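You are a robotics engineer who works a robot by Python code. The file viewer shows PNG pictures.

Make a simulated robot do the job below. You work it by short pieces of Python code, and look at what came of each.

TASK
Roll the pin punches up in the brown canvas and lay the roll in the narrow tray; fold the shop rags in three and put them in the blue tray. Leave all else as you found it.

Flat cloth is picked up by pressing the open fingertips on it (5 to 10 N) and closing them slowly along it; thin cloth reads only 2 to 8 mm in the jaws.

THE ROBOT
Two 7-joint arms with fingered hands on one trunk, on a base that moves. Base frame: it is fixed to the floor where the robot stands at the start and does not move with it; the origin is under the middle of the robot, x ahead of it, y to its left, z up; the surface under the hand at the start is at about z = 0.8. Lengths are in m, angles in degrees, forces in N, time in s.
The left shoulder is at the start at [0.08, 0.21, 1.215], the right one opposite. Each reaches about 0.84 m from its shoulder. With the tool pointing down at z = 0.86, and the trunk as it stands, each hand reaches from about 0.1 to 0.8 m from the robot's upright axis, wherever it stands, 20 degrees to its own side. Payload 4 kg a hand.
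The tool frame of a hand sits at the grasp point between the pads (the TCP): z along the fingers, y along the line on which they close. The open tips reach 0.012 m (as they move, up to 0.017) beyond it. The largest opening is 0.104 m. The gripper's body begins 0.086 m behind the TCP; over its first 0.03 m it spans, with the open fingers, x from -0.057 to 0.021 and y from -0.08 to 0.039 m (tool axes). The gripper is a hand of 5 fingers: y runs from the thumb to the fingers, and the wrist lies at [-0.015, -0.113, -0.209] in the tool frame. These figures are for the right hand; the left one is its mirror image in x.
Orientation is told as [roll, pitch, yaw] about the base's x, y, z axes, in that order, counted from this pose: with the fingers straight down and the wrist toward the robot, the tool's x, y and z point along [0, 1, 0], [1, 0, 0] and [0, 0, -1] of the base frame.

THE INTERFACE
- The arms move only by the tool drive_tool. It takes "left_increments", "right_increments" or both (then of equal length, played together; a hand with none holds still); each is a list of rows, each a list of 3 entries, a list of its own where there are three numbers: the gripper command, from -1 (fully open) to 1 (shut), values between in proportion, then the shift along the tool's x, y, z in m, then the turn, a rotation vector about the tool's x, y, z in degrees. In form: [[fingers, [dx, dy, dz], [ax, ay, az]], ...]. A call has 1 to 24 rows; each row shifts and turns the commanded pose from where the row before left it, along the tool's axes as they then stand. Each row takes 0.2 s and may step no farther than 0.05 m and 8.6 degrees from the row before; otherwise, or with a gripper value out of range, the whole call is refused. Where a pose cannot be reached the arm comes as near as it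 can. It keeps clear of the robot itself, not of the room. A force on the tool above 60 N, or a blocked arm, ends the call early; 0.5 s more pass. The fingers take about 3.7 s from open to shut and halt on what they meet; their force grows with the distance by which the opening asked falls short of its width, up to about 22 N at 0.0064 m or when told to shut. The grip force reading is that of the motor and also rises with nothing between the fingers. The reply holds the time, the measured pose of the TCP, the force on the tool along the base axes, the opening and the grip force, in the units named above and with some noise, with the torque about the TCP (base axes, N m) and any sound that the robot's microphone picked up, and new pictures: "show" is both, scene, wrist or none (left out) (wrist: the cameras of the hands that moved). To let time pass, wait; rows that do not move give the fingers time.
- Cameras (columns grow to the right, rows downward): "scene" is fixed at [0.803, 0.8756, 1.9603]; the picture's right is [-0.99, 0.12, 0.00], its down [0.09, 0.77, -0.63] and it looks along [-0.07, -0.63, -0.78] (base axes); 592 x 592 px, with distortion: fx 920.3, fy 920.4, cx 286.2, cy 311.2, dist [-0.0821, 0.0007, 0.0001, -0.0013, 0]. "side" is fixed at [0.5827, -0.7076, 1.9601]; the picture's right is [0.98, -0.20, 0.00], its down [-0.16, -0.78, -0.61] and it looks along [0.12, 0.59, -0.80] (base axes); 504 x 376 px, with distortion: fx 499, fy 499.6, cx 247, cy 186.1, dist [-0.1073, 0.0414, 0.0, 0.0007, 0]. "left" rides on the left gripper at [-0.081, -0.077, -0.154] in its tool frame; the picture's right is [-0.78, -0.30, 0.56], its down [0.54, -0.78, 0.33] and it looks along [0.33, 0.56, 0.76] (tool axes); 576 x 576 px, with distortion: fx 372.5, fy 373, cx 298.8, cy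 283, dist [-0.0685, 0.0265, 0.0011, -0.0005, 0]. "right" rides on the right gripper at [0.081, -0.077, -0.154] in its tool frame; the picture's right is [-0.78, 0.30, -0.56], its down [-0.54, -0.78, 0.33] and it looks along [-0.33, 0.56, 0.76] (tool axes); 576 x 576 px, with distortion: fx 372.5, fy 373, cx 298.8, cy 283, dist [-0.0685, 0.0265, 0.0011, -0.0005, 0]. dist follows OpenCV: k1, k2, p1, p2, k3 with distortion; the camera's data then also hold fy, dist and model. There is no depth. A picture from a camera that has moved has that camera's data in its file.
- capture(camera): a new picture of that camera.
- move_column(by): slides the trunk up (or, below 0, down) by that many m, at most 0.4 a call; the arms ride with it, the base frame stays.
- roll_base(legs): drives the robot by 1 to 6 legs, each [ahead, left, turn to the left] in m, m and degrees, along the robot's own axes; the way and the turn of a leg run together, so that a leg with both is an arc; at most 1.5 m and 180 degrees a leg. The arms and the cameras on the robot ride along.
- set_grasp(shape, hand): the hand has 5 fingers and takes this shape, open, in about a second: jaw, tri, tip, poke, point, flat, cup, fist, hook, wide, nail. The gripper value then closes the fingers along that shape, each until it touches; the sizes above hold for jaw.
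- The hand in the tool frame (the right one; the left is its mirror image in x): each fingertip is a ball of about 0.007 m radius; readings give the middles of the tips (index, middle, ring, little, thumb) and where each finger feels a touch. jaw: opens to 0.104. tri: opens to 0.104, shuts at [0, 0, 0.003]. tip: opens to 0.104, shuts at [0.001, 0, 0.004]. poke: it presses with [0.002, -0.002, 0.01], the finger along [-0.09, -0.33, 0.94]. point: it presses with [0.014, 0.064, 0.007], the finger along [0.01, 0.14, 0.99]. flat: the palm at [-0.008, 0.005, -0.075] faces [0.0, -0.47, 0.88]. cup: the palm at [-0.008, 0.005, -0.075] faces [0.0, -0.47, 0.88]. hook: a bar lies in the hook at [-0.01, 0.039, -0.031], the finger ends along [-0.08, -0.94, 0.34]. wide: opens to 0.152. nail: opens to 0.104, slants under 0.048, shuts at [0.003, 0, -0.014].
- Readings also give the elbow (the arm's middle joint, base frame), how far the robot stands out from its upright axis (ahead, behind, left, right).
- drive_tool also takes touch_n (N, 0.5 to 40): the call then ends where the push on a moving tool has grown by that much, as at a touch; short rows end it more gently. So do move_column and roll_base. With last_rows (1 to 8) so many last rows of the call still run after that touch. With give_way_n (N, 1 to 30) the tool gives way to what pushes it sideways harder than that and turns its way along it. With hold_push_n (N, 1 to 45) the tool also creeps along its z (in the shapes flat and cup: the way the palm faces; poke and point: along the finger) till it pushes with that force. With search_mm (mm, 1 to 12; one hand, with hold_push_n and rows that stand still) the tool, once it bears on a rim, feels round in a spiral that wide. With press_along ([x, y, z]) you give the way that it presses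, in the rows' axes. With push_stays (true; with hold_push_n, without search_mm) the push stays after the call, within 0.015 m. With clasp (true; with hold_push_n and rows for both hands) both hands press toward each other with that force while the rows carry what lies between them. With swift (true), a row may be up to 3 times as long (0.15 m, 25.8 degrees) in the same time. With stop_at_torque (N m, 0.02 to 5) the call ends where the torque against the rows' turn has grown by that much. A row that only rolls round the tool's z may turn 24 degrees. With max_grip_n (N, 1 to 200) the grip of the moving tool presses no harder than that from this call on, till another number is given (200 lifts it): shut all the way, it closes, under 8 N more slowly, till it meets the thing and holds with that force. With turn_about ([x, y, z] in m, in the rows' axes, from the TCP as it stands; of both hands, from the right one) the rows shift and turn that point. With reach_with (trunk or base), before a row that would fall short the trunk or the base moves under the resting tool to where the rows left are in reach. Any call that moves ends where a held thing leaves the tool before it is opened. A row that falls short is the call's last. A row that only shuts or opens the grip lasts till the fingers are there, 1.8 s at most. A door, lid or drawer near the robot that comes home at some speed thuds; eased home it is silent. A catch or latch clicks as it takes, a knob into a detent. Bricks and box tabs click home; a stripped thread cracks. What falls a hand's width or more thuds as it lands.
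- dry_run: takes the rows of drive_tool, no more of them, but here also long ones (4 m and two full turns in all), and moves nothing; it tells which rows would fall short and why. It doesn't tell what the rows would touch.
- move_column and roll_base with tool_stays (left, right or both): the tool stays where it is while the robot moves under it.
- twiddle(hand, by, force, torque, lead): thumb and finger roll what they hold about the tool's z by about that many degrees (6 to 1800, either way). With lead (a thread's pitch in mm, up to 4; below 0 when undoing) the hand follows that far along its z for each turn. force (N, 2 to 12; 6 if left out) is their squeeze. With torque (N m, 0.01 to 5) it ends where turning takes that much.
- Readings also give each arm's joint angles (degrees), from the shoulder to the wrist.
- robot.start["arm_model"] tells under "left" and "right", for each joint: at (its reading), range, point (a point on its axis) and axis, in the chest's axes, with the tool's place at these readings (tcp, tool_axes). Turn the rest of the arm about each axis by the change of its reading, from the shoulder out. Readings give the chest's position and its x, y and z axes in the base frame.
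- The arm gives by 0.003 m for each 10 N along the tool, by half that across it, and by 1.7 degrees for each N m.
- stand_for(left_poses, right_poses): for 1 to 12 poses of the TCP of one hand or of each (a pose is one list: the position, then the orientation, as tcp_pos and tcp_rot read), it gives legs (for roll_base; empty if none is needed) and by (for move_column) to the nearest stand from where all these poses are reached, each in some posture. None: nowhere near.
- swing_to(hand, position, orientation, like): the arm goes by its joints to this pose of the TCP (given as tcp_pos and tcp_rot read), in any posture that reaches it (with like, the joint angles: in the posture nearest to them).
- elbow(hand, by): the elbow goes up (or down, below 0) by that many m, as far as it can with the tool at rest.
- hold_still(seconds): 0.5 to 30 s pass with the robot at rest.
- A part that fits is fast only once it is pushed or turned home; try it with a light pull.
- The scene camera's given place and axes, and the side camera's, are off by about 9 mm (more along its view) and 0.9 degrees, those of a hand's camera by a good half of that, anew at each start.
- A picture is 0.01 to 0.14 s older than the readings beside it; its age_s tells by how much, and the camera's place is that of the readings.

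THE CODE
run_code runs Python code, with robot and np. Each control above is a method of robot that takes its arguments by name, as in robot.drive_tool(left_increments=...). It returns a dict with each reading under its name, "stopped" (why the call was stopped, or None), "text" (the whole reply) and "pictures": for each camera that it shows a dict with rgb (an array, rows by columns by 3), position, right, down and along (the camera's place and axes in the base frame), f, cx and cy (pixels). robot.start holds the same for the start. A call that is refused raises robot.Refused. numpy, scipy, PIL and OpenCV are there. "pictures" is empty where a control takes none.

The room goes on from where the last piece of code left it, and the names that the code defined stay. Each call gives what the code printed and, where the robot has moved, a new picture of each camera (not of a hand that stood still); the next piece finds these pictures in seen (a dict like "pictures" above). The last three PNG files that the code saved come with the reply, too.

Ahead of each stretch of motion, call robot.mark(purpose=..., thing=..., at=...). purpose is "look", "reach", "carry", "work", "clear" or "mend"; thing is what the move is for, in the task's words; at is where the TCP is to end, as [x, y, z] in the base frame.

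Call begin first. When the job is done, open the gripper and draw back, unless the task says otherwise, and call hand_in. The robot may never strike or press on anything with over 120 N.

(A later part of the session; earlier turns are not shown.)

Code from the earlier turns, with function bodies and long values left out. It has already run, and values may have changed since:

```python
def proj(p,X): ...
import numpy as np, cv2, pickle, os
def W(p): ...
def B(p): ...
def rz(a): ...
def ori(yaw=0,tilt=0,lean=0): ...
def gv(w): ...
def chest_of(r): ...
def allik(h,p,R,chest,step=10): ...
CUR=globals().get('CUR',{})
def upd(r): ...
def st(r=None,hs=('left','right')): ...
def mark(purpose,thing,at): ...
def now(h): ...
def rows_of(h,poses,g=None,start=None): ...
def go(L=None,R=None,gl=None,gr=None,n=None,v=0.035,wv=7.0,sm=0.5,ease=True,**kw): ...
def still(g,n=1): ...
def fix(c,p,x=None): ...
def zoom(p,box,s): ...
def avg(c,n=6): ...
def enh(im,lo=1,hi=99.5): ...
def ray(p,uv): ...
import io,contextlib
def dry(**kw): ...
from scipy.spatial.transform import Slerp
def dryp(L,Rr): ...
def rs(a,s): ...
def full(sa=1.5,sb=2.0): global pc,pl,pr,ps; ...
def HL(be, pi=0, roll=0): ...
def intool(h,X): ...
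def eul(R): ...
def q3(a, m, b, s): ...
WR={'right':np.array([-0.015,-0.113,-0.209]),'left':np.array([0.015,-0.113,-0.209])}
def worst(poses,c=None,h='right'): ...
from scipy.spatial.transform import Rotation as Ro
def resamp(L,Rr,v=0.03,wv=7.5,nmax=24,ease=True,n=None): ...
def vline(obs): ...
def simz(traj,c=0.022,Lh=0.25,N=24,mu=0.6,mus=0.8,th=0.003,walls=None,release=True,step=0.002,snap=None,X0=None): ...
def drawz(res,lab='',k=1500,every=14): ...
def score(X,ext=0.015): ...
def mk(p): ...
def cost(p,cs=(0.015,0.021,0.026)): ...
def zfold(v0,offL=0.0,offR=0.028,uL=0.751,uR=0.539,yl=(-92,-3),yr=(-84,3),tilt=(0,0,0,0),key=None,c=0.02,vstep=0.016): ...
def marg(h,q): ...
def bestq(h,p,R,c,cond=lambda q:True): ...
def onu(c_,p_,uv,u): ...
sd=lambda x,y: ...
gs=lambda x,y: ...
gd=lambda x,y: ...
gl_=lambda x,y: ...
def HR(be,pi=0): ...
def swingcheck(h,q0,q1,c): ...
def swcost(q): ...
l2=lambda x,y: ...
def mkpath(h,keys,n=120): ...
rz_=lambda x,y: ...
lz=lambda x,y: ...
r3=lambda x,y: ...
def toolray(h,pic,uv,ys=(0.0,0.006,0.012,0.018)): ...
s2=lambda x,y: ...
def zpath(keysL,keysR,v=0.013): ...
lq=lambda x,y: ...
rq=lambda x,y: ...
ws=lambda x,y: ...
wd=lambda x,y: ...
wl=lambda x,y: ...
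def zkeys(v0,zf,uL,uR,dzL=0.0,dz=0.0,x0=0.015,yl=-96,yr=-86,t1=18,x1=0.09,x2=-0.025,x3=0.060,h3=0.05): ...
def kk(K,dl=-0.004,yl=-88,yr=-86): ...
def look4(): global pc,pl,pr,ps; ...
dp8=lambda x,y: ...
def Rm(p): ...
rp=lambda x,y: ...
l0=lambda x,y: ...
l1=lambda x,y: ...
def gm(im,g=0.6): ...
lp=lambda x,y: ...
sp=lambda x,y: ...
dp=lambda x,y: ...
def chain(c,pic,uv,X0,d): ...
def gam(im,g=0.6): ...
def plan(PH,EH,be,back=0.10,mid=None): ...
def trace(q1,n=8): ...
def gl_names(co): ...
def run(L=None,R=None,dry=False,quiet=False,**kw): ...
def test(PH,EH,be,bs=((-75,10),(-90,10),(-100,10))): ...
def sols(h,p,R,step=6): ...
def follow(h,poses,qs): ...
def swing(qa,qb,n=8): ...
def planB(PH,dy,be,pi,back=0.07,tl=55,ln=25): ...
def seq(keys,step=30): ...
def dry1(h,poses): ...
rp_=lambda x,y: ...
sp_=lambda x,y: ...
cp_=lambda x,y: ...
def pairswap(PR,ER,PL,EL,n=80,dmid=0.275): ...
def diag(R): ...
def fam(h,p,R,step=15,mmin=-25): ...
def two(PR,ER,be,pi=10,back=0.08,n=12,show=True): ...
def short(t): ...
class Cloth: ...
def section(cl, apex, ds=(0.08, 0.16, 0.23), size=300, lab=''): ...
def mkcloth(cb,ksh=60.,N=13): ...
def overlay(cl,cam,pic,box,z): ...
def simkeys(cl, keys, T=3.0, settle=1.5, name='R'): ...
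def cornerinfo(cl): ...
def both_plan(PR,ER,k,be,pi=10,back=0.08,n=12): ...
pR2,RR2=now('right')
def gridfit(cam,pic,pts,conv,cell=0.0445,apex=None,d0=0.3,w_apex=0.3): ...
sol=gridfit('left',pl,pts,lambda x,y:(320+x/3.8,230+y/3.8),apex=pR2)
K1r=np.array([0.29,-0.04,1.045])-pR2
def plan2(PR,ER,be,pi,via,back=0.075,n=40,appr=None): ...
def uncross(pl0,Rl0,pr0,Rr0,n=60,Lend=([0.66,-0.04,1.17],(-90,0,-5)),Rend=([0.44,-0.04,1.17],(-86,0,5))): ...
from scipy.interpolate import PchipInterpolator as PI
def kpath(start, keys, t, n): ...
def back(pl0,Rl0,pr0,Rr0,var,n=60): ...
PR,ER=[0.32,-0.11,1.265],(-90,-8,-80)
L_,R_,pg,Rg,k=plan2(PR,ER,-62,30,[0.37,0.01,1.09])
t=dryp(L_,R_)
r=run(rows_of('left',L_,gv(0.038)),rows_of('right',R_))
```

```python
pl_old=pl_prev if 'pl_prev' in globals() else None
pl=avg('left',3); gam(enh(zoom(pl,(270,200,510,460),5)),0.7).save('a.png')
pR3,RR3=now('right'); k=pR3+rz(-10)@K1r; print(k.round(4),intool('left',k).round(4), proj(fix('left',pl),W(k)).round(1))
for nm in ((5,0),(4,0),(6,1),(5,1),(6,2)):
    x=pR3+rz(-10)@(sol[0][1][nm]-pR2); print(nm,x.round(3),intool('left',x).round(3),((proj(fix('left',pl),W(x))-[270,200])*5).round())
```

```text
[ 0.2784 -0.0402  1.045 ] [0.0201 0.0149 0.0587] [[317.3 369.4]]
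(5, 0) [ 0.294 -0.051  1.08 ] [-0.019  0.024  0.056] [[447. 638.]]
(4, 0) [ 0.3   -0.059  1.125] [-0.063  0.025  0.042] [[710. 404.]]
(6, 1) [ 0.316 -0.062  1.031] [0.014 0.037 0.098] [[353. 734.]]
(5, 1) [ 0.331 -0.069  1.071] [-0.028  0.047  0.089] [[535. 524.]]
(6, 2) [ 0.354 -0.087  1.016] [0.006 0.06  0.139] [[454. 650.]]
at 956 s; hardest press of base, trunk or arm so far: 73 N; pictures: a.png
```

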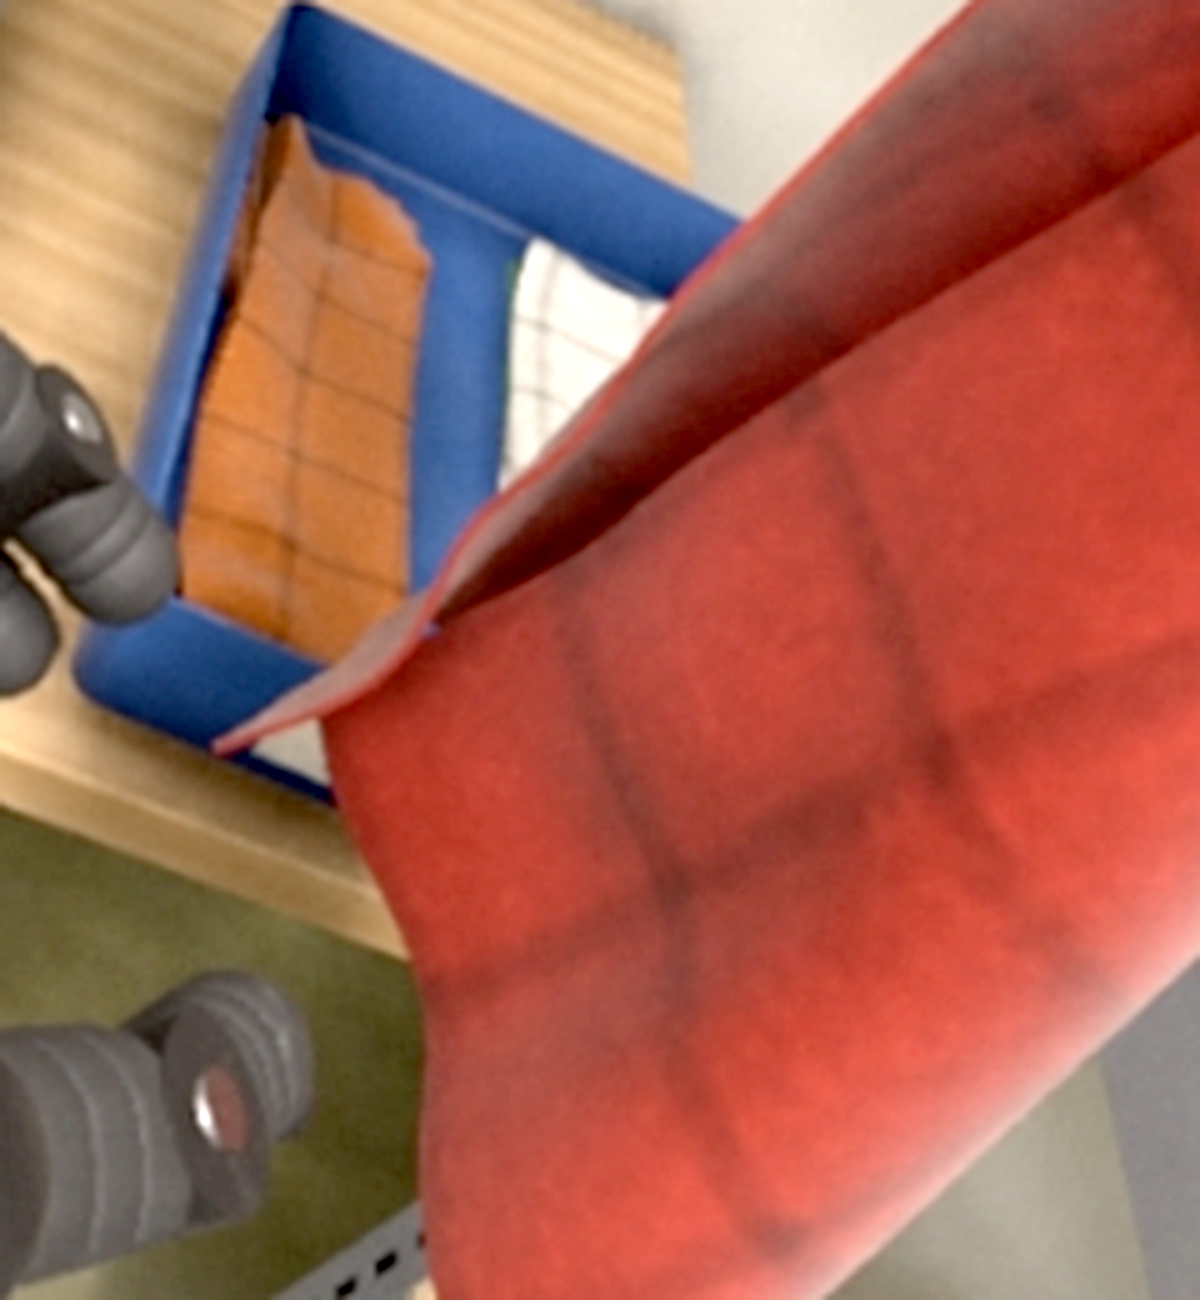

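```python
def ray_b(cam,pic,uv):
    oo,dd=ray(fix(cam,pic),uv); o=np.array(B(oo)); d=np.array(B(oo+dd))-o; return o,d/np.linalg.norm(d)
def meet(o1,d1,o2,d2):
    t=np.linalg.lstsq(np.c_[d1,-d2],o2-o1,rcond=None)[0]; a,b=o1+d1*t[0],o2+d2*t[1]; return b,np.linalg.norm(a-b)
lz_=lambda x,y:(270+x/5,200+y/5)
o_now,_=ray_b('left',pl,(300,300)); camoff=intool('left',o_now)
o_old=np.array([0.4898,0.0054,1.0353])+ori(-59.9,-0.2,-82.1)@camoff; T_=lambda x:pR3+rz(-10)@(x-pR2)
o1=T_(o_old); d1=T_(sol[0][1][(6,0)])-o1; d1/=np.linalg.norm(d1)
K1n,e=meet(o1,d1,*ray_b('left',pl,lz_(215,750))); print('K1',K1n.round(4),round(e,4),intool('left',K1n).round(4),np.linalg.norm(K1n-pR3).round(3))
for nm,cand in (((5,0),[(400,665),(430,615),(450,570),(475,520)]),((4,0),[(560,440),(610,390),(650,330)])):
    d1=T_(sol[0][1][nm])-o1; d1/=np.linalg.norm(d1)
    print(nm,[(a,intool('left',meet(o1,d1,*ray_b('left',pl,lz_(*a)))[0]).round(3).tolist(),round(meet(o1,d1,*ray_b('left',pl,lz_(*a)))[1],4)) for a in cand])
pts3={(0,6):(320,715),(0,5):(553,570),(0,4):(800,392),(0,3):(1120,185),(1,6):(425,1000),(1,5):(675,885),(1,4):(940,750),(2,5):(770,1245),(2,4):(1090,975)}
s3=gridfit('left',pl,pts3,lz_,apex=pR3,d0=0.27); last=-1
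for c_,X in s3[:10]:
    if abs(c_-last)>1e-8: print(round(c_*1e6,1),{k_:intool('left',X[k_]).round(3).tolist() for k_ in ((0,6),(0,5),(0,4),(1,6),(1,5))})
    last=c_
```

```text
K1 [ 0.2899 -0.0343  1.0476] 0.0007 [0.0177 0.0278 0.0575] 0.232
(5, 0) [((400, 665), [-0.012, 0.023, 0.053], np.float64(0.0065)), ((430, 615), [-0.018, 0.027, 0.055], np.float64(0.0013)), ((450, 570), [-0.023, 0.032, 0.056], np.float64(0.0026)), ((475, 520), [-0.028, 0.036, 0.057], np.float64(0.0073))]
(4, 0) [((560, 440), [-0.046, 0.029, 0.038], np.float64(0.0169)), ((610, 390), [-0.054, 0.033, 0.04], np.float64(0.0093)), ((650, 330), [-0.061, 0.037, 0.042], np.float64(0.0022))]
98.3 {(0, 6): [0.015, 0.04, 0.091], (0, 5): [-0.028, 0.038, 0.085], (0, 4): [-0.07, 0.033, 0.068], (1, 6): [0.017, -0.005, 0.092], (1, 5): [-0.024, -0.009, 0.084]}
at 956 s; hardest press of base, trunk or arm so far: 73 N; pictures: none, as the robot has not moved
```

```python
pa,Ra=now('left'); pg=pa+Ra@np.array([-0.001,0.034,0.0695]); wp=[(pg,Ra)]
t=dry(L=wp,v=0.012); print(t); assert t=='OK'
mark('reach','red shop rag',pg)
r=go(L=wp,v=0.012); assert r['stopped'] is None
pl=avg('left',2); gam(enh(zoom(pl,(210,230,450,490),5)),0.7).save('a.png')
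```

```text
OK
t 958.1 stopped None
  left p [ 0.3048 -0.0486  1.0581] lean,tilt,yaw [-60.   -0.2  28.1] F [-1.2  3.5 -1.3] w 0.0373 gf 0.0 q [  94.  -46. -108.   62.   71.   92.  -10.] el [0.24 0.34 1.18]
  > stops so far: 3
at 958 s; hardest press of base, trunk or arm so far: 73 N; pictures: scene, left, side, a.png
```

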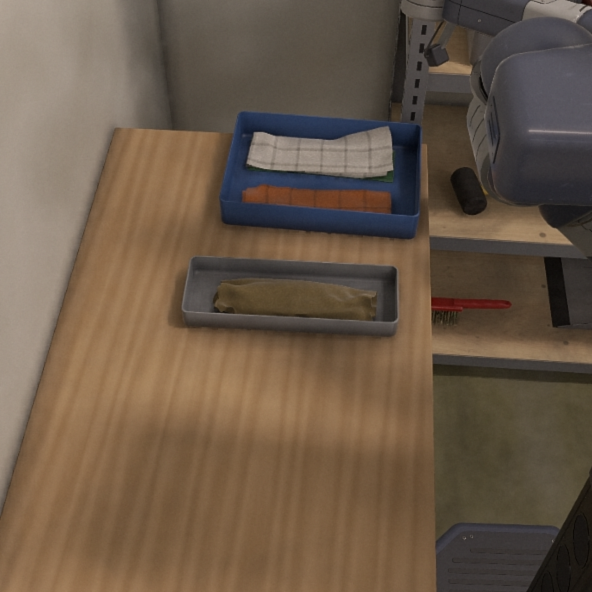

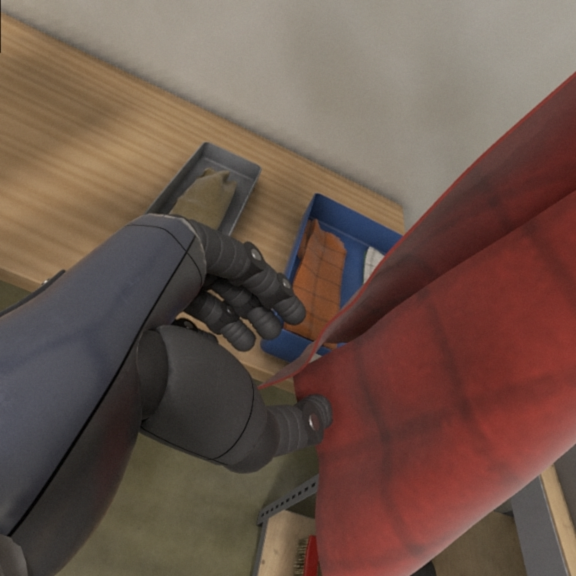

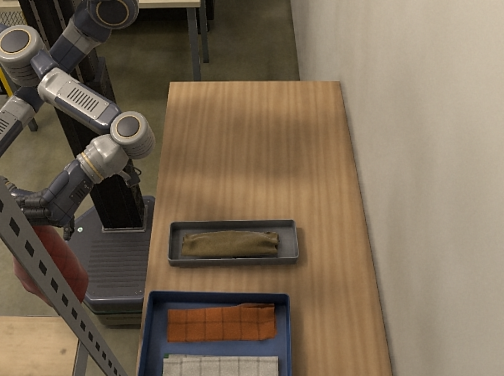

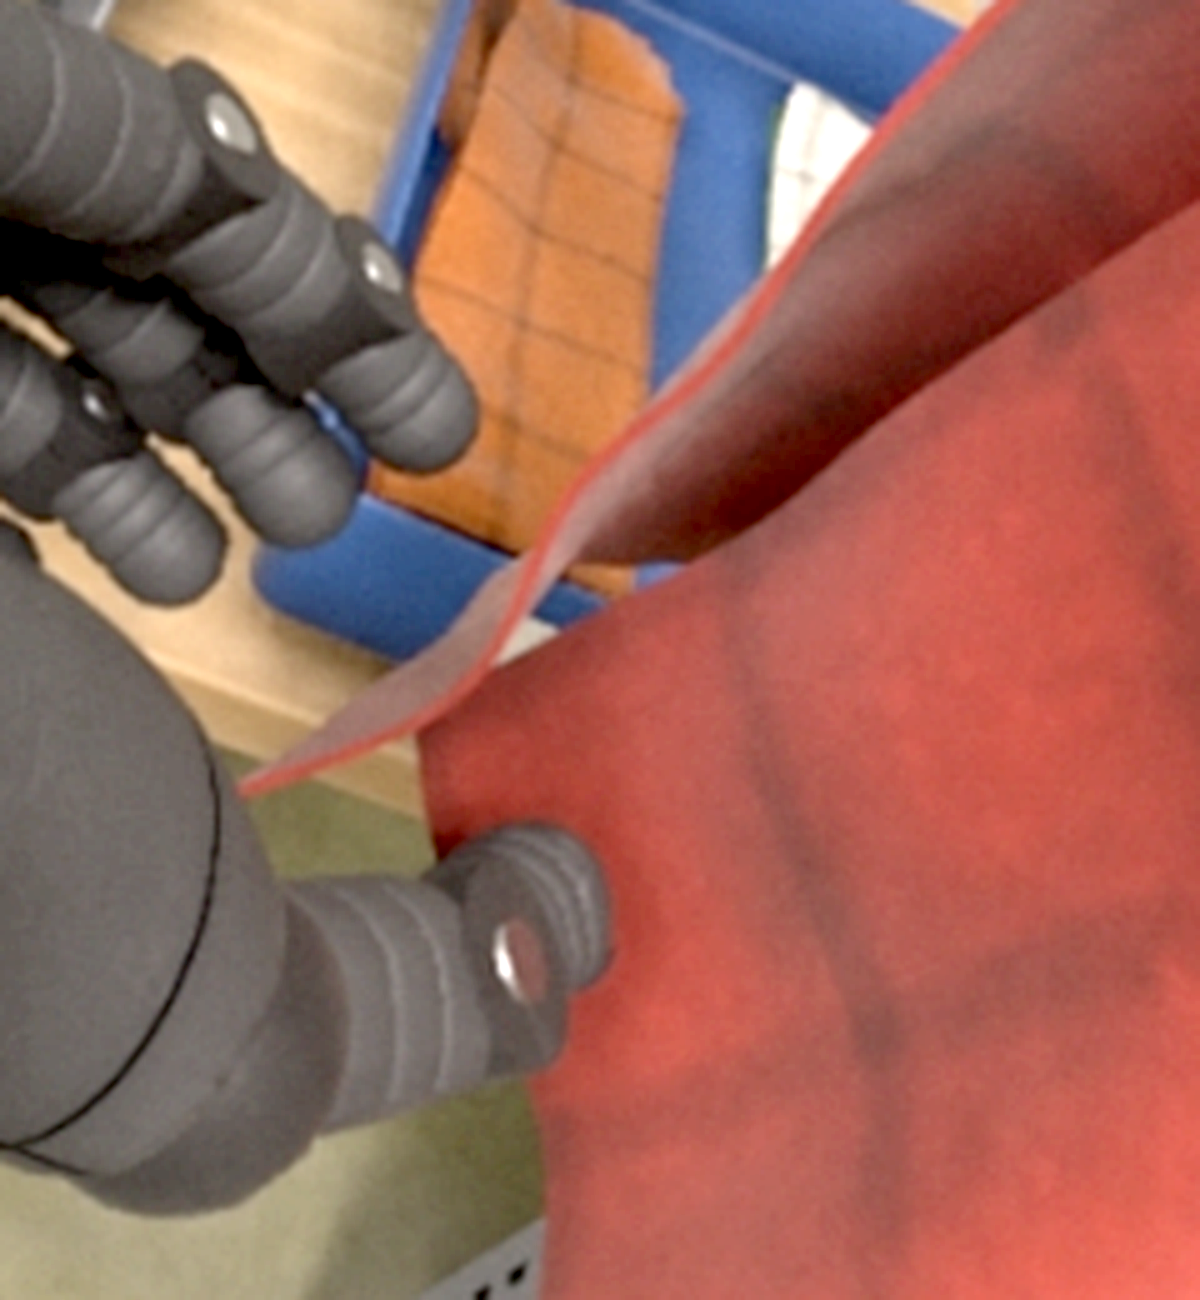

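```python
print(toolray('left',pl,(210+240/5,230+790/5),ys=(-0.012,-0.006,0)))
r=run(still(1,1),None,max_grip_n=16); assert r['stopped'] is None
if CUR['left_gripper_width']>0.004: upd(robot.hold_still(seconds=0.7)); st()
pl=avg('left',2); gam(enh(zoom(pl,(210,230,450,490),5)),0.7).save('a.png')
```

```text
[[0.0118, -0.012, -0.0214], [0.0212, -0.006, -0.0085], [0.0305, 0.0, 0.0045]]
t 960.3 stopped None
  left p [ 0.3047 -0.0486  1.0582] lean,tilt,yaw [-60.   -0.2  28.1] F [-1.   3.9 -1.2] w 0.0 gf 16.2 q [  94.  -46. -108.   62.   71.   92.  -10.] el [0.24 0.34 1.18]
  > stops so far: 3
at 961 s; hardest press of base, trunk or arm so far: 73 N; pictures: scene, left, side, a.png
```

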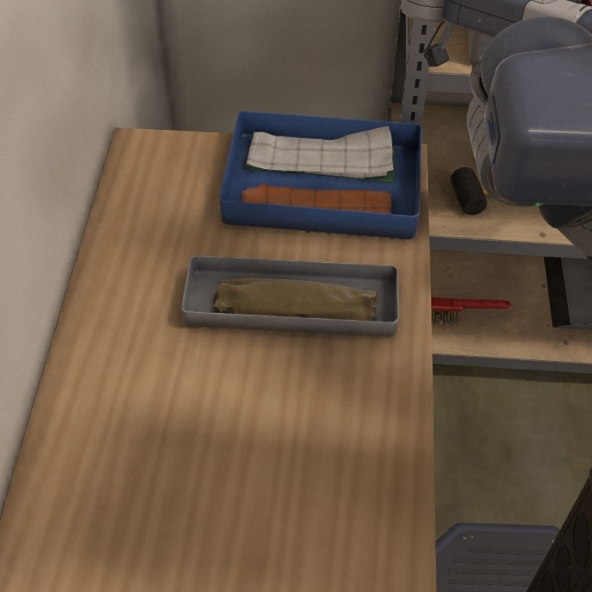

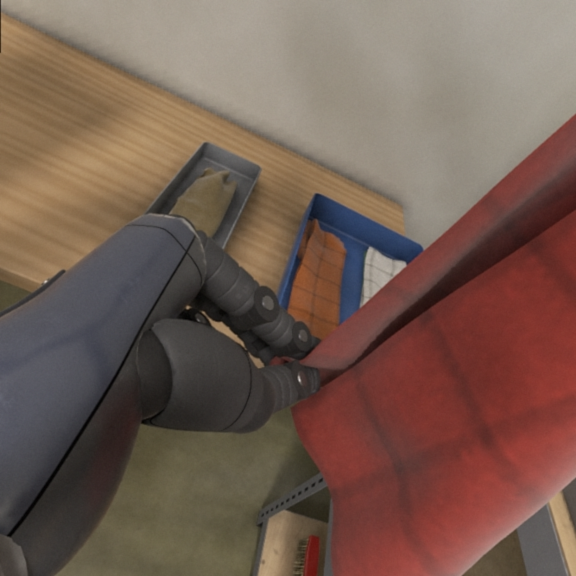

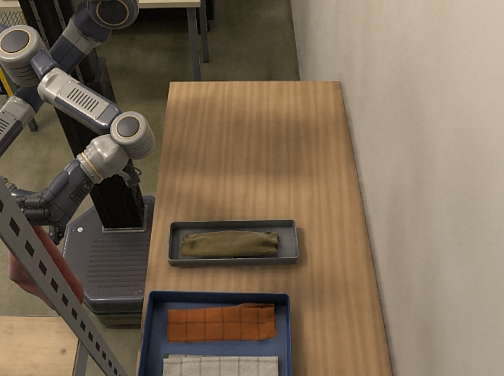

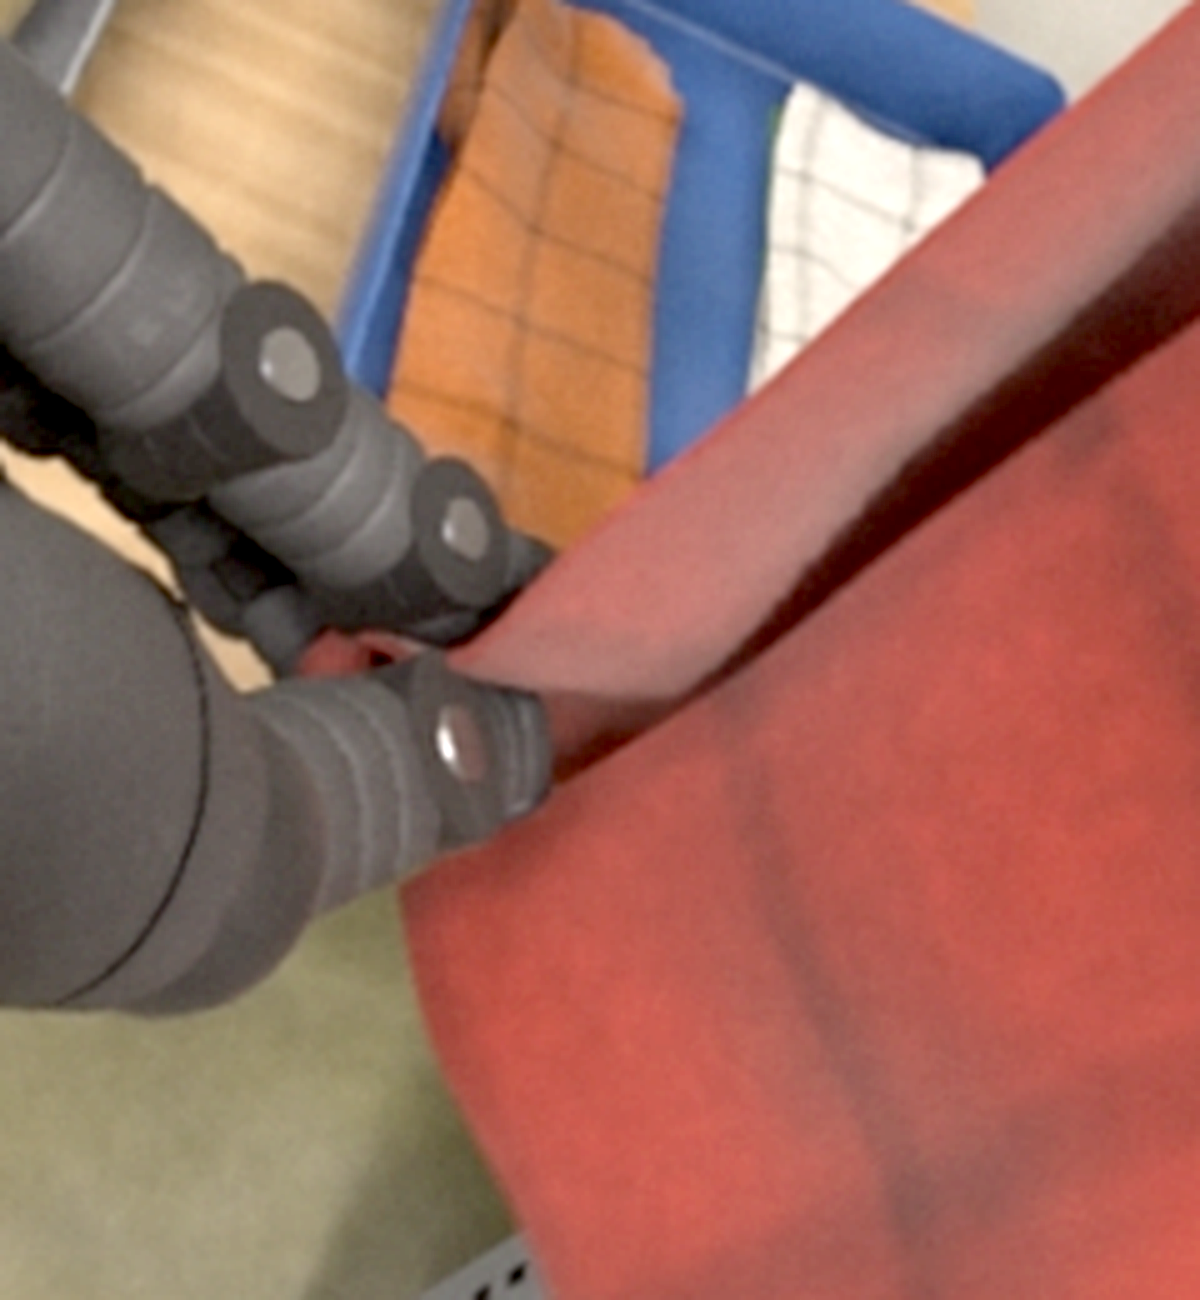

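```python
def limit(Lq,Rq,dmax=0.208,dend=None):
    n=len(Lq); out=[]
    for i,((a,Ra),(b,Rb)) in enumerate(zip(Lq,Rq)):
        d=np.linalg.norm(a-b); s=(i+1)/n; dm=dmax+(0.216-dmax)*max(0,1-s/0.1)+((dend-dmax)*max(0,(s-0.85)/0.15) if dend else 0)
        out.append((b+(a-b)*min(1,dm/d),Ra))
    return out,Rq
def back2(k1,k2,k3,r1,r2,r3,vE=0.02,n=80):
    KL=[k1,k2,k3,([0.735,vE,1.18],ori(-90,0,-5))]; KR=[r1,r2,r3,([0.515,vE,1.18],ori(-86,0,5))]; t=[0,0.25,0.5,0.75,1]
    return limit(kpath(now('left'),KL,t,n),kpath(now('right'),KR,t,n),dend=0.221)
opts=[]
for k1 in (([0.39,-0.02,1.07],HL(-105,22)),([0.39,-0.04,1.08],HL(-105,30))):
  for k2 in (([0.50,0.0,1.06],HL(-150,10)),([0.50,-0.02,1.07],HL(-150,30))):
    for r1 in (([0.33,-0.08,1.265],ori(-85,0,-65)),([0.33,-0.08,1.265],ori(-80,12,-68))):
        Lq,Rq=back2(k1,k2,([0.62,0.0,1.11],ori(-80,5,-45)),r1,([0.38,-0.05,1.245],ori(-78,15,-40)),([0.45,-0.02,1.22],ori(-80,12,-12)))
        with contextlib.redirect_stdout(io.StringIO()): L_,R_=resamp(Lq,Rq,v=0.025,wv=6.8)
        t=short(dryp(L_,R_)); opts.append((L_,R_,t)); print(len(opts)-1,len(L_),t)
```

```text
0 24 l row 10: the arm would meet the other arm; short by 0.009 m and 4.0 deg
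1 24 l row 9: the arm would meet the other arm; short by 0.013 m and 6.0 degr | r row 10: the arm would meet the other arm; short by 0.006 m and 3.0 deg
2 24 l row 10: the arm would meet the other arm; short by 0.01 m and 4.0 degr | r row 10: the arm would meet the other arm; short by 0.006 m and 3.0 deg
3 24 OK
4 24 l row 19: the arm would meet the robot's body; short by 0.012 m and 4.0  | r row 9: the arm would meet the other arm; short by 0.007 m and 4.0 degr
5 24 OK
6 24 r row 10: the arm would meet the other arm; short by 0.009 m and 4.0 deg
7 24 l row 10: the arm would meet the other arm; short by 0.018 m and 7.0 deg | r row 10: the arm would meet the other arm; short by 0.007 m and 3.0 deg
at 964 s; hardest press of base, trunk or arm so far: 73 N; pictures: scene, side
```

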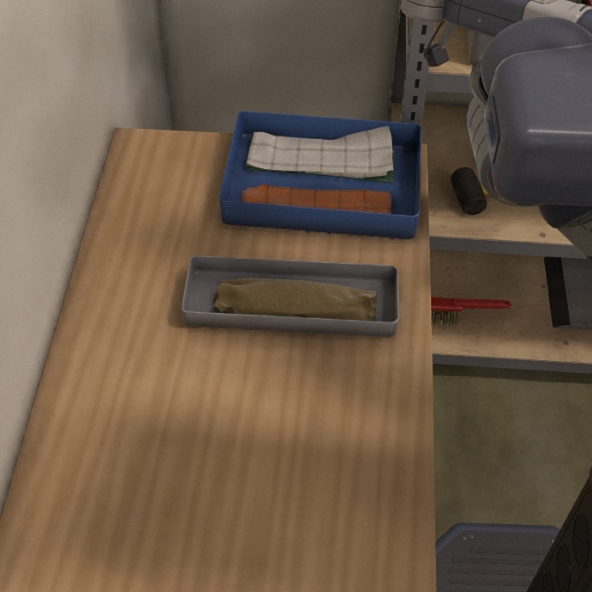

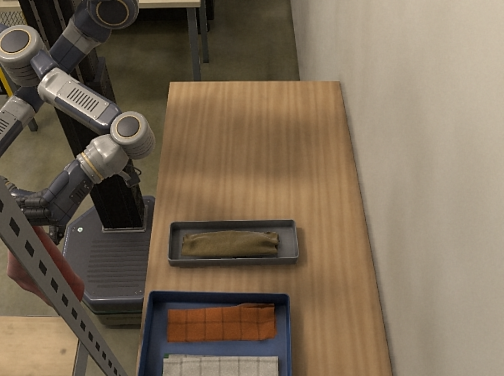

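```python
def bodypts(h,p,R):
    m=-1 if h=='left' else 1; cam=np.array([0.081*m,-0.077,-0.154]); wr=WR[h]
    P_=[(cam,0.022),((cam+wr*0.8)/2,0.012),(wr,0.055),(wr*0.75,0.04),(wr*0.55+[0,0.01,0],0.035),(np.array([-0.015*m,0.02,-0.075]),0.04),(np.array([-0.012*m,0.015,-0.03]),0.03),(np.array([0,-0.035,-0.05]),0.02)]
    return np.array([p+R@x for x,_ in P_]),np.array([r_ for _,r_ in P_])
def clear(Lq,Rq):
    o=[]
    for a,b in zip(Lq,Rq):
        A,ra=bodypts('left',*a); Bq,rb=bodypts('right',*b); o.append((np.linalg.norm(A[:,None]-Bq[None],axis=2)-ra[:,None]-rb[None]).min())
    return np.array(o)
def maxstep(h,poses):
    S=[now(h)]+list(poses); return max(np.linalg.norm(np.array(b[0])-a[0]) for a,b in zip(S[:-1],S[1:])).round(3),max(np.degrees(np.linalg.norm(Ro.from_matrix(a[1].T@b[1]).as_rotvec())) for a,b in zip(S[:-1],S[1:])).round(1)
for i in (3,5): print(i,clear(*opts[i][:2]).round(2),maxstep('left',opts[i][0]))
opts=[]
for k1,k2 in ((([0.38,-0.04,1.07],HL(-100,22)),([0.50,-0.01,1.06],HL(-150,12))),(([0.38,-0.05,1.07],HL(-100,26)),([0.50,-0.02,1.07],HL(-148,20)))):
  for r1,r2,r3 in ((([0.34,-0.07,1.265],ori(-78,15,-45)),([0.39,-0.04,1.245],ori(-68,25,-10)),([0.45,-0.02,1.22],ori(-72,15,2))),
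                   (([0.34,-0.07,1.265],ori(-70,20,-50)),([0.39,-0.04,1.245],ori(-55,25,-15)),([0.45,-0.02,1.22],ori(-68,15,2))),
                   (([0.33,-0.07,1.265],ori(-85,25,-45)),([0.38,-0.04,1.245],ori(-80,30,-5)),([0.45,-0.02,1.22],ori(-80,15,5)))):
        Lq,Rq=back2(k1,k2,([0.62,0.0,1.11],ori(-80,5,-45)),r1,r2,r3)
        with contextlib.redirect_stdout(io.StringIO()): L_,R_=resamp(Lq,Rq,v=0.025,wv=6.8)
        t=short(dryp(L_,R_)); opts.append((L_,R_,t,Lq,Rq)); print(len(opts)-1,len(L_),t,clear(L_,R_).min().round(3),clear(L_,R_).argmin(),maxstep('left',L_),maxstep('right',R_))
```

```text
3 [0.15 0.14 0.14 0.13 0.11 0.1  0.1  0.08 0.07 0.05 0.04 0.03 0.03 0.04 0.05 0.07 0.08 0.09 0.08 0.07 0.06 0.05 0.05 0.05] (np.float64(0.026), np.float64(7.2))
5 [0.15 0.13 0.12 0.1  0.09 0.08 0.07 0.07 0.06 0.06 0.06 0.08 0.09 0.09 0.09 0.09 0.09 0.09 0.08 0.07 0.06 0.05 0.05 0.05] (np.float64(0.027), np.float64(7.5))
0 24 l row 10: joint 3 at its end (1 is at the shoulder); short by 0.018 m an | r row 3: the arm would meet the robot's body; short by 0.007 m and 7.0 d 0.047 23 (np.float64(0.028), np.float64(7.5)) (np.float64(0.017), np.float64(7.5))
1 24 l row 6: the arm would meet the other arm; short by 0.008 m and 4.0 degr | r row 4: the arm would meet the other arm; short by 0.006 m and 6.0 degr 0.047 23 (np.float64(0.028), np.float64(7.7)) (np.float64(0.017), np.float64(7.7))
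2 24 l row 19: the arm would meet the robot's body; short by 0.007 m and 2.0  | r row 5: the arm would meet the other arm; short by 0.004 m and 4.0 degr 0.047 23 (np.float64(0.029), np.float64(7.8)) (np.float64(0.017), np.float64(7.8))
3 24 l row 6: the arm would meet the other arm; short by 0.008 m and 4.0 degr | r row 6: the arm would meet the other arm; short by 0.004 m and 4.0 degr 0.047 23 (np.float64(0.027), np.float64(7.3)) (np.float64(0.017), np.float64(7.3))
4 24 l row 5: the arm would meet the other arm; short by 0.006 m and 3.0 degr | r row 3: the arm would meet the other arm; short by 0.004 m and 4.0 degr 0.047 23 (np.float64(0.027), np.float64(7.4)) (np.float64(0.017), np.float64(7.4))
5 24 l row 6: the arm would meet the other arm; short by 0.008 m and 3.0 degr | r row 6: the arm would meet the other arm; short by 0.004 m and 4.0 degr 0.047 23 (np.float64(0.028), np.float64(7.5)) (np.float64(0.017), np.float64(7.5))
at 964 s; hardest press of base, trunk or arm so far: 73 N; pictures: scene, side
```

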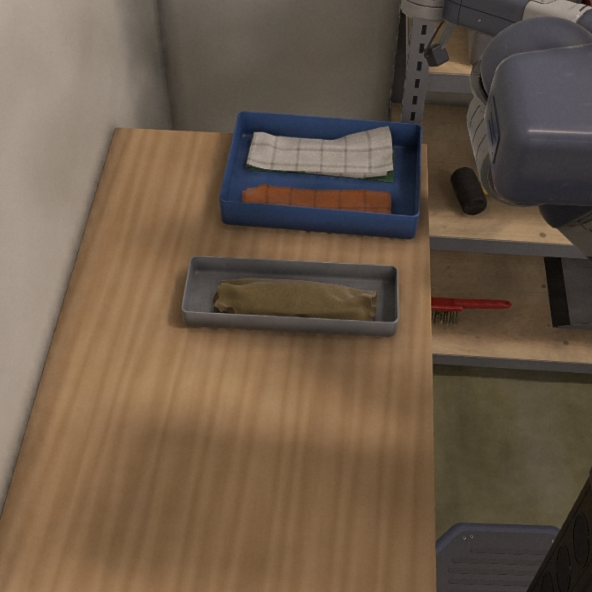

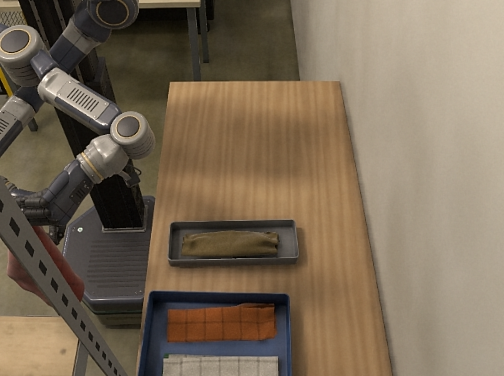

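```python
opts=[]
for k1,k2 in ((([0.39,-0.04,1.08],HL(-105,30)),([0.50,0.0,1.06],HL(-150,10))),(([0.39,-0.05,1.08],HL(-110,28)),([0.50,-0.02,1.06],HL(-158,10))),(([0.39,-0.05,1.08],HL(-110,30)),([0.51,-0.03,1.07],HL(-155,18)))):
  for r1,r2 in ((([0.33,-0.08,1.265],ori(-80,12,-68)),([0.38,-0.05,1.245],ori(-78,15,-40))),
                (([0.32,-0.09,1.27],ori(-82,5,-72)),([0.36,-0.07,1.26],ori(-78,12,-50))),
                (([0.32,-0.10,1.275],ori(-82,8,-70)),([0.36,-0.09,1.265],ori(-75,15,-42)))):
        Lq,Rq=back2(k1,k2,([0.62,0.0,1.11],ori(-80,5,-45)),r1,r2,([0.45,-0.03,1.22],ori(-78,12,-12)))
        with contextlib.redirect_stdout(io.StringIO()): L_,R_=resamp(Lq,Rq,v=0.025,wv=6.8)
        t=short(dryp(L_,R_)); opts.append((L_,R_,t,Lq,Rq)); print(len(opts)-1,len(L_),t,clear(L_,R_)[:18].min().round(3),clear(L_,R_)[:18].argmin(),maxstep('left',L_),maxstep('right',R_))
```

```text
0 24 OK 0.058 9 (np.float64(0.028), np.float64(7.5)) (np.float64(0.018), np.float64(5.3))
1 24 l row 19: the arm would meet the robot's body; short by 0.011 m and 3.0  | r row 12: the arm would meet the other arm; short by 0.005 m and 2.0 deg 0.058 9 (np.float64(0.028), np.float64(7.6)) (np.float64(0.021), np.float64(7.3))
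2 24 l row 19: the arm would meet the other arm; short by 0.014 m and 4.0 deg | r row 16: the arm would meet the other arm; short by 0.011 m and 2.0 deg 0.066 9 (np.float64(0.028), np.float64(7.7)) (np.float64(0.022), np.float64(5.7))
3 24 l row 9: the arm would meet the other arm; short by 0.003 m and 1.0 degr 0.042 9 (np.float64(0.028), np.float64(7.7)) (np.float64(0.019), np.float64(5.9))
4 24 l row 19: the arm would meet the robot's body; short by 0.008 m and 2.0  0.04 9 (np.float64(0.029), np.float64(7.9)) (np.float64(0.021), np.float64(7.7))
5 24 l row 19: the arm would meet the robot's body; short by 0.007 m and 2.0  0.05 9 (np.float64(0.029), np.float64(7.9)) (np.float64(0.023), np.float64(6.4))
6 24 l row 9: the arm would meet the other arm; short by 0.004 m and 1.0 degr | r row 11: the arm would meet the other arm; short by 0.006 m and 3.0 deg 0.026 10 (np.float64(0.027), np.float64(7.4)) (np.float64(0.018), np.float64(6.3))
7 24 l row 13: the arm would meet the other arm; short by 0.017 m and 7.0 deg | r row 15: the arm would meet the other arm; short by 0.012 m and 4.0 deg 0.023 10 (np.float64(0.028), np.float64(7.6)) (np.float64(0.022), np.float64(7.6))
8 24 l row 20: the arm would meet the other arm; short by 0.014 m and 4.0 deg | r row 19: the arm would meet the other arm; short by 0.013 m and 3.0 deg 0.035 10 (np.float64(0.028), np.float64(7.6)) (np.float64(0.023), np.float64(6.9))
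at 964 s; hardest press of base, trunk or arm so far: 73 N; pictures: scene, side
```

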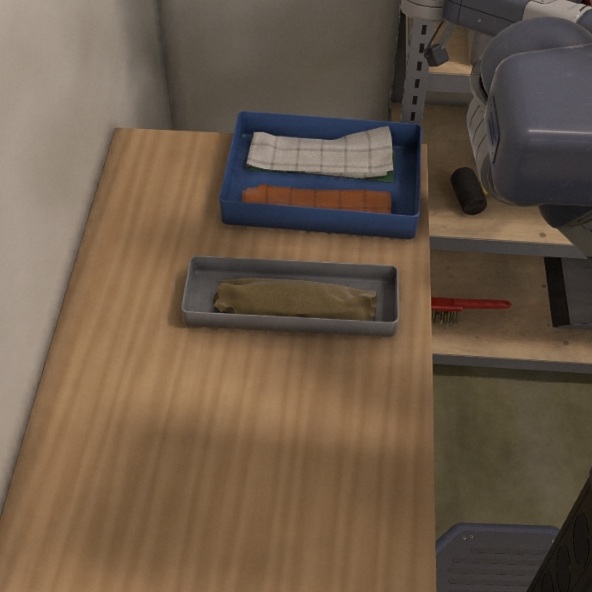

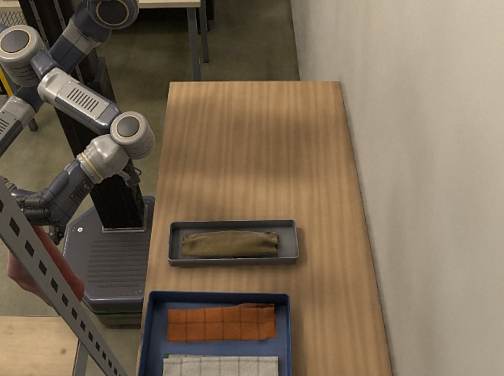

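```python
L_,R_=opts[0][:2]; t=dryp(L_[:12],R_[:12]); print(t); assert t=='OK'
mark('carry','red shop rag',L_[-1][0])
r=run(rows_of('left',L_[:12]),rows_of('right',R_[:12])); print(r['text'][:300] if r['stopped'] else ''); assert r['stopped'] is None
print(np.linalg.norm(now('left')[0]-now('right')[0]).round(3), (now('left')[0]-L_[11][0]).round(3),(now('right')[0]-R_[11][0]).round(3)); print(dryp(L_[12:],R_[12:]))
full()
```

```text
OK
t 966.4 stopped stopped in row 9 (left hand): the arm was blocked (arm near the other arm); the commanded pose is now the measured one
  left p [ 0.4104 -0.0329  1.0754] lean,tilt,yaw [-64.5  -1.6 -26.4] F [ 0.8  2.6 -0.3] w 0.0 gf 16.0 q [ 20. -28. -24. 116. 136.  25. -70.] el [0.4  0.49 1.14]
  right p [ 0.337  -0.0734  1.263 ] lean,tilt,yaw [-61.5  12.5 -79.7] F [ 2.7 -0.7  1. ] w 0.0 gf 16.1 q [ -87.   89.   98.   52.    8.   71. -149.] el [0.33 0.35 1.39]
  > stops so far: 4
  > stopped in row 9 (left hand): the arm was blocked (arm near the other arm); the commanded pose is now the measured one
time_s: 966.4
left_tcp_pos: [0.3975, -0.1071, 1.0754]
left_tcp_rot: [-64.5, 1.6, -36.9]
left_wrist_force: [1.3, 2.4, -0.3]
left_ft_torque: [0.21, 0.57, 0.02]
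left_gripper_width: 0.0
left_finger_force: 16.0
left_shape: jaw
left_fingertips: [[-0.0077, -0.0005, 0.0028], [0.0106, 0.0021, 0.0025], [0.026
Traceback (most recent call last):
  File "code404", line 3, in <module>
    r=run(rows_of('left',L_[:12]),rows_of('right',R_[:12])); print(r['text'][:300] if r['stopped'] else ''); assert r['stopped'] is None
                                                                                                                    ^^^^^^^^^^^^^^^^^^^^
AssertionError
at 967 s; hardest press of base, trunk or arm so far: 73 N; pictures: scene, right, left, side
```

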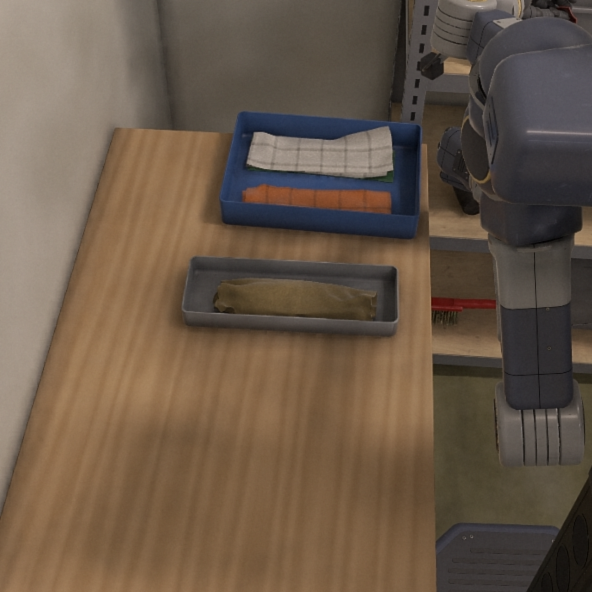

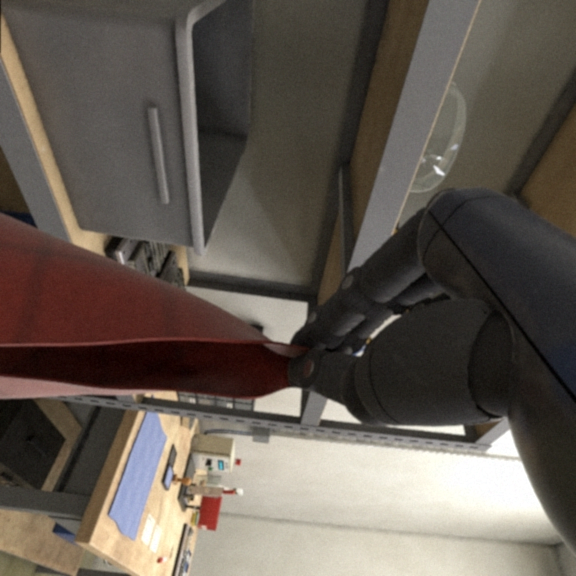

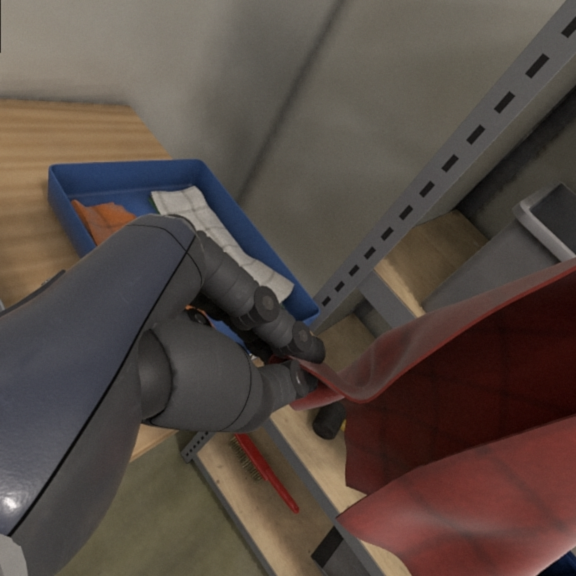

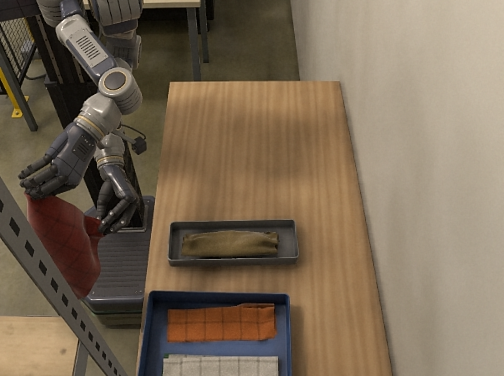

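```python
st(); fam('right',*now('right'),step=12,mmin=-12); print('left'); 
for s in allik('left',*now('left'),chest_of(CUR),step=15):
    if s[0]>5: print('  ',round(s[0]),s[1].round(),s[2].round(2))
```

```text
t 966.4 stopped stopped in row 9 (left hand): the arm was blocked (arm near the other arm); the commanded pose is now the measured one
  left p [ 0.4104 -0.0329  1.0754] lean,tilt,yaw [-64.5  -1.6 -26.4] F [ 0.8  2.6 -0.3] w 0.0 gf 16.0 q [ 20. -28. -24. 116. 136.  25. -70.] el [0.4  0.49 1.14]
  right p [ 0.337  -0.0734  1.263 ] lean,tilt,yaw [-61.5  12.5 -79.7] F [ 2.7 -0.7  1. ] w 0.0 gf 16.1 q [ -87.   89.   98.   52.    8.   71. -149.] el [0.33 0.35 1.39]
  > stops so far: 4
  > stopped in row 9 (left hand): the arm was blocked (arm near the other arm); the commanded pose is now the measured one
   22 [ -85.   76.   71.   51. -141.  -77.   18.] [0.32 0.34 1.31]
   10 [ -85.   76.   71.   51.   39.   77. -162.] [0.32 0.34 1.31]
   11 [ -87.   81.   82.   51. -153.  -74.   23.] [0.32 0.34 1.34]
   15 [ -87.   81.   82.   51.   27.   74. -157.] [0.32 0.34 1.34]
   20 [ -87.   86.   93.   51.   14.   72. -152.] [0.33 0.34 1.37]
   21 [ -86.   91.  104.   51.    2.   71. -146.] [0.33 0.34 1.4 ]
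   23 [ -84.   96.  115.   51.  -11.   72. -141.] [0.32 0.33 1.43]
   7 [-82. 101. 126.  51. 157. -73.  44.] [0.32 0.31 1.46]
   21 [ -82.  101.  126.   51.  -23.   73. -136.] [0.32 0.31 1.46]
   10 [-78. 105. 137.  51. 145. -76.  49.] [0.31 0.29 1.48]
   10 [ -78.  105.  137.   51.  -35.   76. -131.] [0.31 0.29 1.48]
   7 [ -43.  104. -136.   51.   67. -108.   58.] [0.22 0.12 1.48]
   7 [ -43.  104. -136.   51. -113.  108. -122.] [0.22 0.12 1.48]
   2 [ -40.  100. -124.   51.   55. -113.   55.] [0.21 0.1  1.45]
   2 [ -40.  100. -124.   51. -125.  113. -125.] [0.21 0.1  1.45]
   1 [ -47.   63.  -33.   51.  -52. -114.   14.] [0.21 0.15 1.24]
   1 [ -47.   63.  -33.   51.  128.  114. -166.] [0.21 0.15 1.24]
   5 [ -53.   61.  -20.   51.  -64. -110.   11.] [0.23 0.18 1.23]
   3 [ -53.   61.  -20.   51.  116.  110. -169.] [0.23 0.18 1.23]
   10 [ -59.   60.   -6.   51.  -75. -105.    9.] [0.24 0.21 1.22]
   1 [ -59.   60.   -6.   51.  105.  105. -171.] [0.24 0.21 1.22]
   15 [ -65.   60.    8.   51.  -86. -100.    9.] [0.25 0.23 1.22]
   1 [ -65.   60.    8.   51.   94.  100. -171.] [0.25 0.23 1.22]
   21 [-70.  61.  22.  51. -97. -94.   9.] [0.27 0.26 1.23]
   1 [ -70.   61.   22.   51.   83.   94. -171.] [0.27 0.26 1.23]
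   26 [ -76.   64.   35.   51. -107.  -89.   10.] [0.28 0.28 1.24]
   2 [ -76.   64.   35.   51.   73.   89. -170.] [0.28 0.28 1.24]
   27 [ -80.   67.   47.   51. -118.  -84.   12.] [0.3  0.31 1.26]
   4 [ -80.   67.   47.   51.   62.   84. -168.] [0.3  0.31 1.26]
   24 [ -83.   71.   59.   51. -130.  -80.   15.] [0.31 0.32 1.28]
   7 [ -83.   71.   59.   51.   50.   80. -165.] [0.31 0.32 1.28]
left
   31 [-23. -24.   3. 116. -51. -39. 134.] [0.5  0.47 1.13]
   31 [-23. -24.   3. 116. 129.  39. -46.] [0.5  0.47 1.13]
   27 [-52. -27.  21. 116. -52. -49. 145.] [0.56 0.44 1.13]
   31 [-52. -27.  21. 116. 128.  49. -35.] [0.56 0.44 1.13]
   17 [-75. -33.  33. 116. -49. -59. 155.] [0.61 0.4  1.15]
   31 [-75. -33.  33. 116. 131.  59. -25.] [0.61 0.4  1.15]
   7 [-92. -40.  39. 116. -46. -68. 165.] [0.65 0.35 1.17]
   15 [-92. -40.  39. 116. 134.  68. -15.] [0.65 0.35 1.17]
   6 [  88.   40. -141.  116.  -46.  -68.  165.] [0.65 0.35 1.17]
   6 [  88.   40. -141.  116.  134.   68.  -15.] [0.65 0.35 1.17]
   8 [  74.   49. -139.  116.  139.   77.   -6.] [0.68 0.29 1.2 ]
   7 [  62.   57. -140.  116.  146.   85.    4.] [0.68 0.24 1.24]
   6 [-91.  63. 141. 116.  50. -36. -29.] [0.17 0.35 1.27]
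   6 [ -91.   63.  141.  116. -130.   36.  151.] [0.17 0.35 1.27]
   11 [ 77. -55. -41. 116.  44. -26. -12.] [0.2  0.41 1.23]
   20 [ 65. -46. -41. 116.  27. -19.  16.] [0.24 0.45 1.2 ]
   8 [  65.  -46.  -41.  116. -154.   19. -164.] [0.24 0.45 1.2 ]
   28 [ 50. -38. -38. 116.  -6. -16.  58.] [0.3  0.48 1.17]
   31 [ 32. -31. -30. 116. -34. -21.  96.] [0.36 0.49 1.14]
   18 [ 32. -31. -30. 116. 146.  21. -84.] [0.36 0.49 1.14]
   31 [  7. -26. -17. 116. -47. -29. 119.] [0.43 0.49 1.13]
   31 [  7. -26. -17. 116. 133.  29. -61.] [0.43 0.49 1.13]
at 967 s; hardest press of base, trunk or arm so far: 73 N; pictures: none, as the robot has not moved
```

```python
mark('mend','red shop rag',now('right')[0])
upd(robot.elbow(hand='right',by=-0.15)); st()
def back3(KL,KR,t,n=80):
    Lq,Rq=kpath(now('left'),KL,t,n),kpath(now('right'),KR,t,n); out=[]
    for i,((a,Ra),(b,Rb)) in enumerate(zip(Lq,Rq)):
        d=np.linalg.norm(a-b); s=(i+1)/n; dm=0.208+0.013*max(0,(s-0.8)/0.2); out.append((b+(a-b)*min(1,dm/d),Ra))
    return out,Rq
opts=[]
for du in (0,-0.04):
  for yr in (-78,-68):
    for vE in (0.02,-0.02):
        KL=[([0.49+du,-0.02,1.07],HL(-150,15)),([0.60+du,-0.02,1.11],ori(-80,5,-45)),([0.735,vE,1.18],ori(-90,0,-5))]
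        KR=[([0.36+du,-0.07,1.245],ori(yr,18,-32)),([0.43+du,-0.05,1.22],ori(yr,12,-6)),([0.515,vE,1.18],ori(-86,0,5))]
        Lq,Rq=back3(KL,KR,[0,0.3,0.62,1])
        with contextlib.redirect_stdout(io.StringIO()): L_,R_=resamp(Lq,Rq,v=0.022,wv=6)
        t=short(dryp(L_,R_)); opts.append((L_,R_)); print(len(opts)-1,du,yr,vE,len(L_),t,clear(L_,R_)[:14].min().round(3))
```

```text
t 969.5 stopped None
  left p [ 0.4123 -0.0323  1.0746] lean,tilt,yaw [-64.5  -1.7 -26.3] F [-0.2  2.5 -1.1] w 0.0 gf 16.0 q [ 20. -28. -24. 116. 136.  25. -70.] el [0.4  0.49 1.14]
  right p [ 0.3386 -0.0733  1.2626] lean,tilt,yaw [-61.6  12.5 -79.6] F [ 2.  -1.3  3.2] w 0.0 gf 16.2 q [ -75.   63.   33.   52.   74.   90. -171.] el [0.28 0.28 1.24]
  > stops so far: 4
0 0 -78 0.02 21 OK 0.054
1 0 -78 -0.02 20 OK 0.053
2 0 -68 0.02 21 OK 0.045
3 0 -68 -0.02 20 OK 0.045
4 -0.04 -78 0.02 22 OK 0.054
5 -0.04 -78 -0.02 22 OK 0.054
6 -0.04 -68 0.02 22 OK 0.045
7 -0.04 -68 -0.02 22 OK 0.045
at 972 s; hardest press of base, trunk or arm so far: 73 N; pictures: scene, side
```

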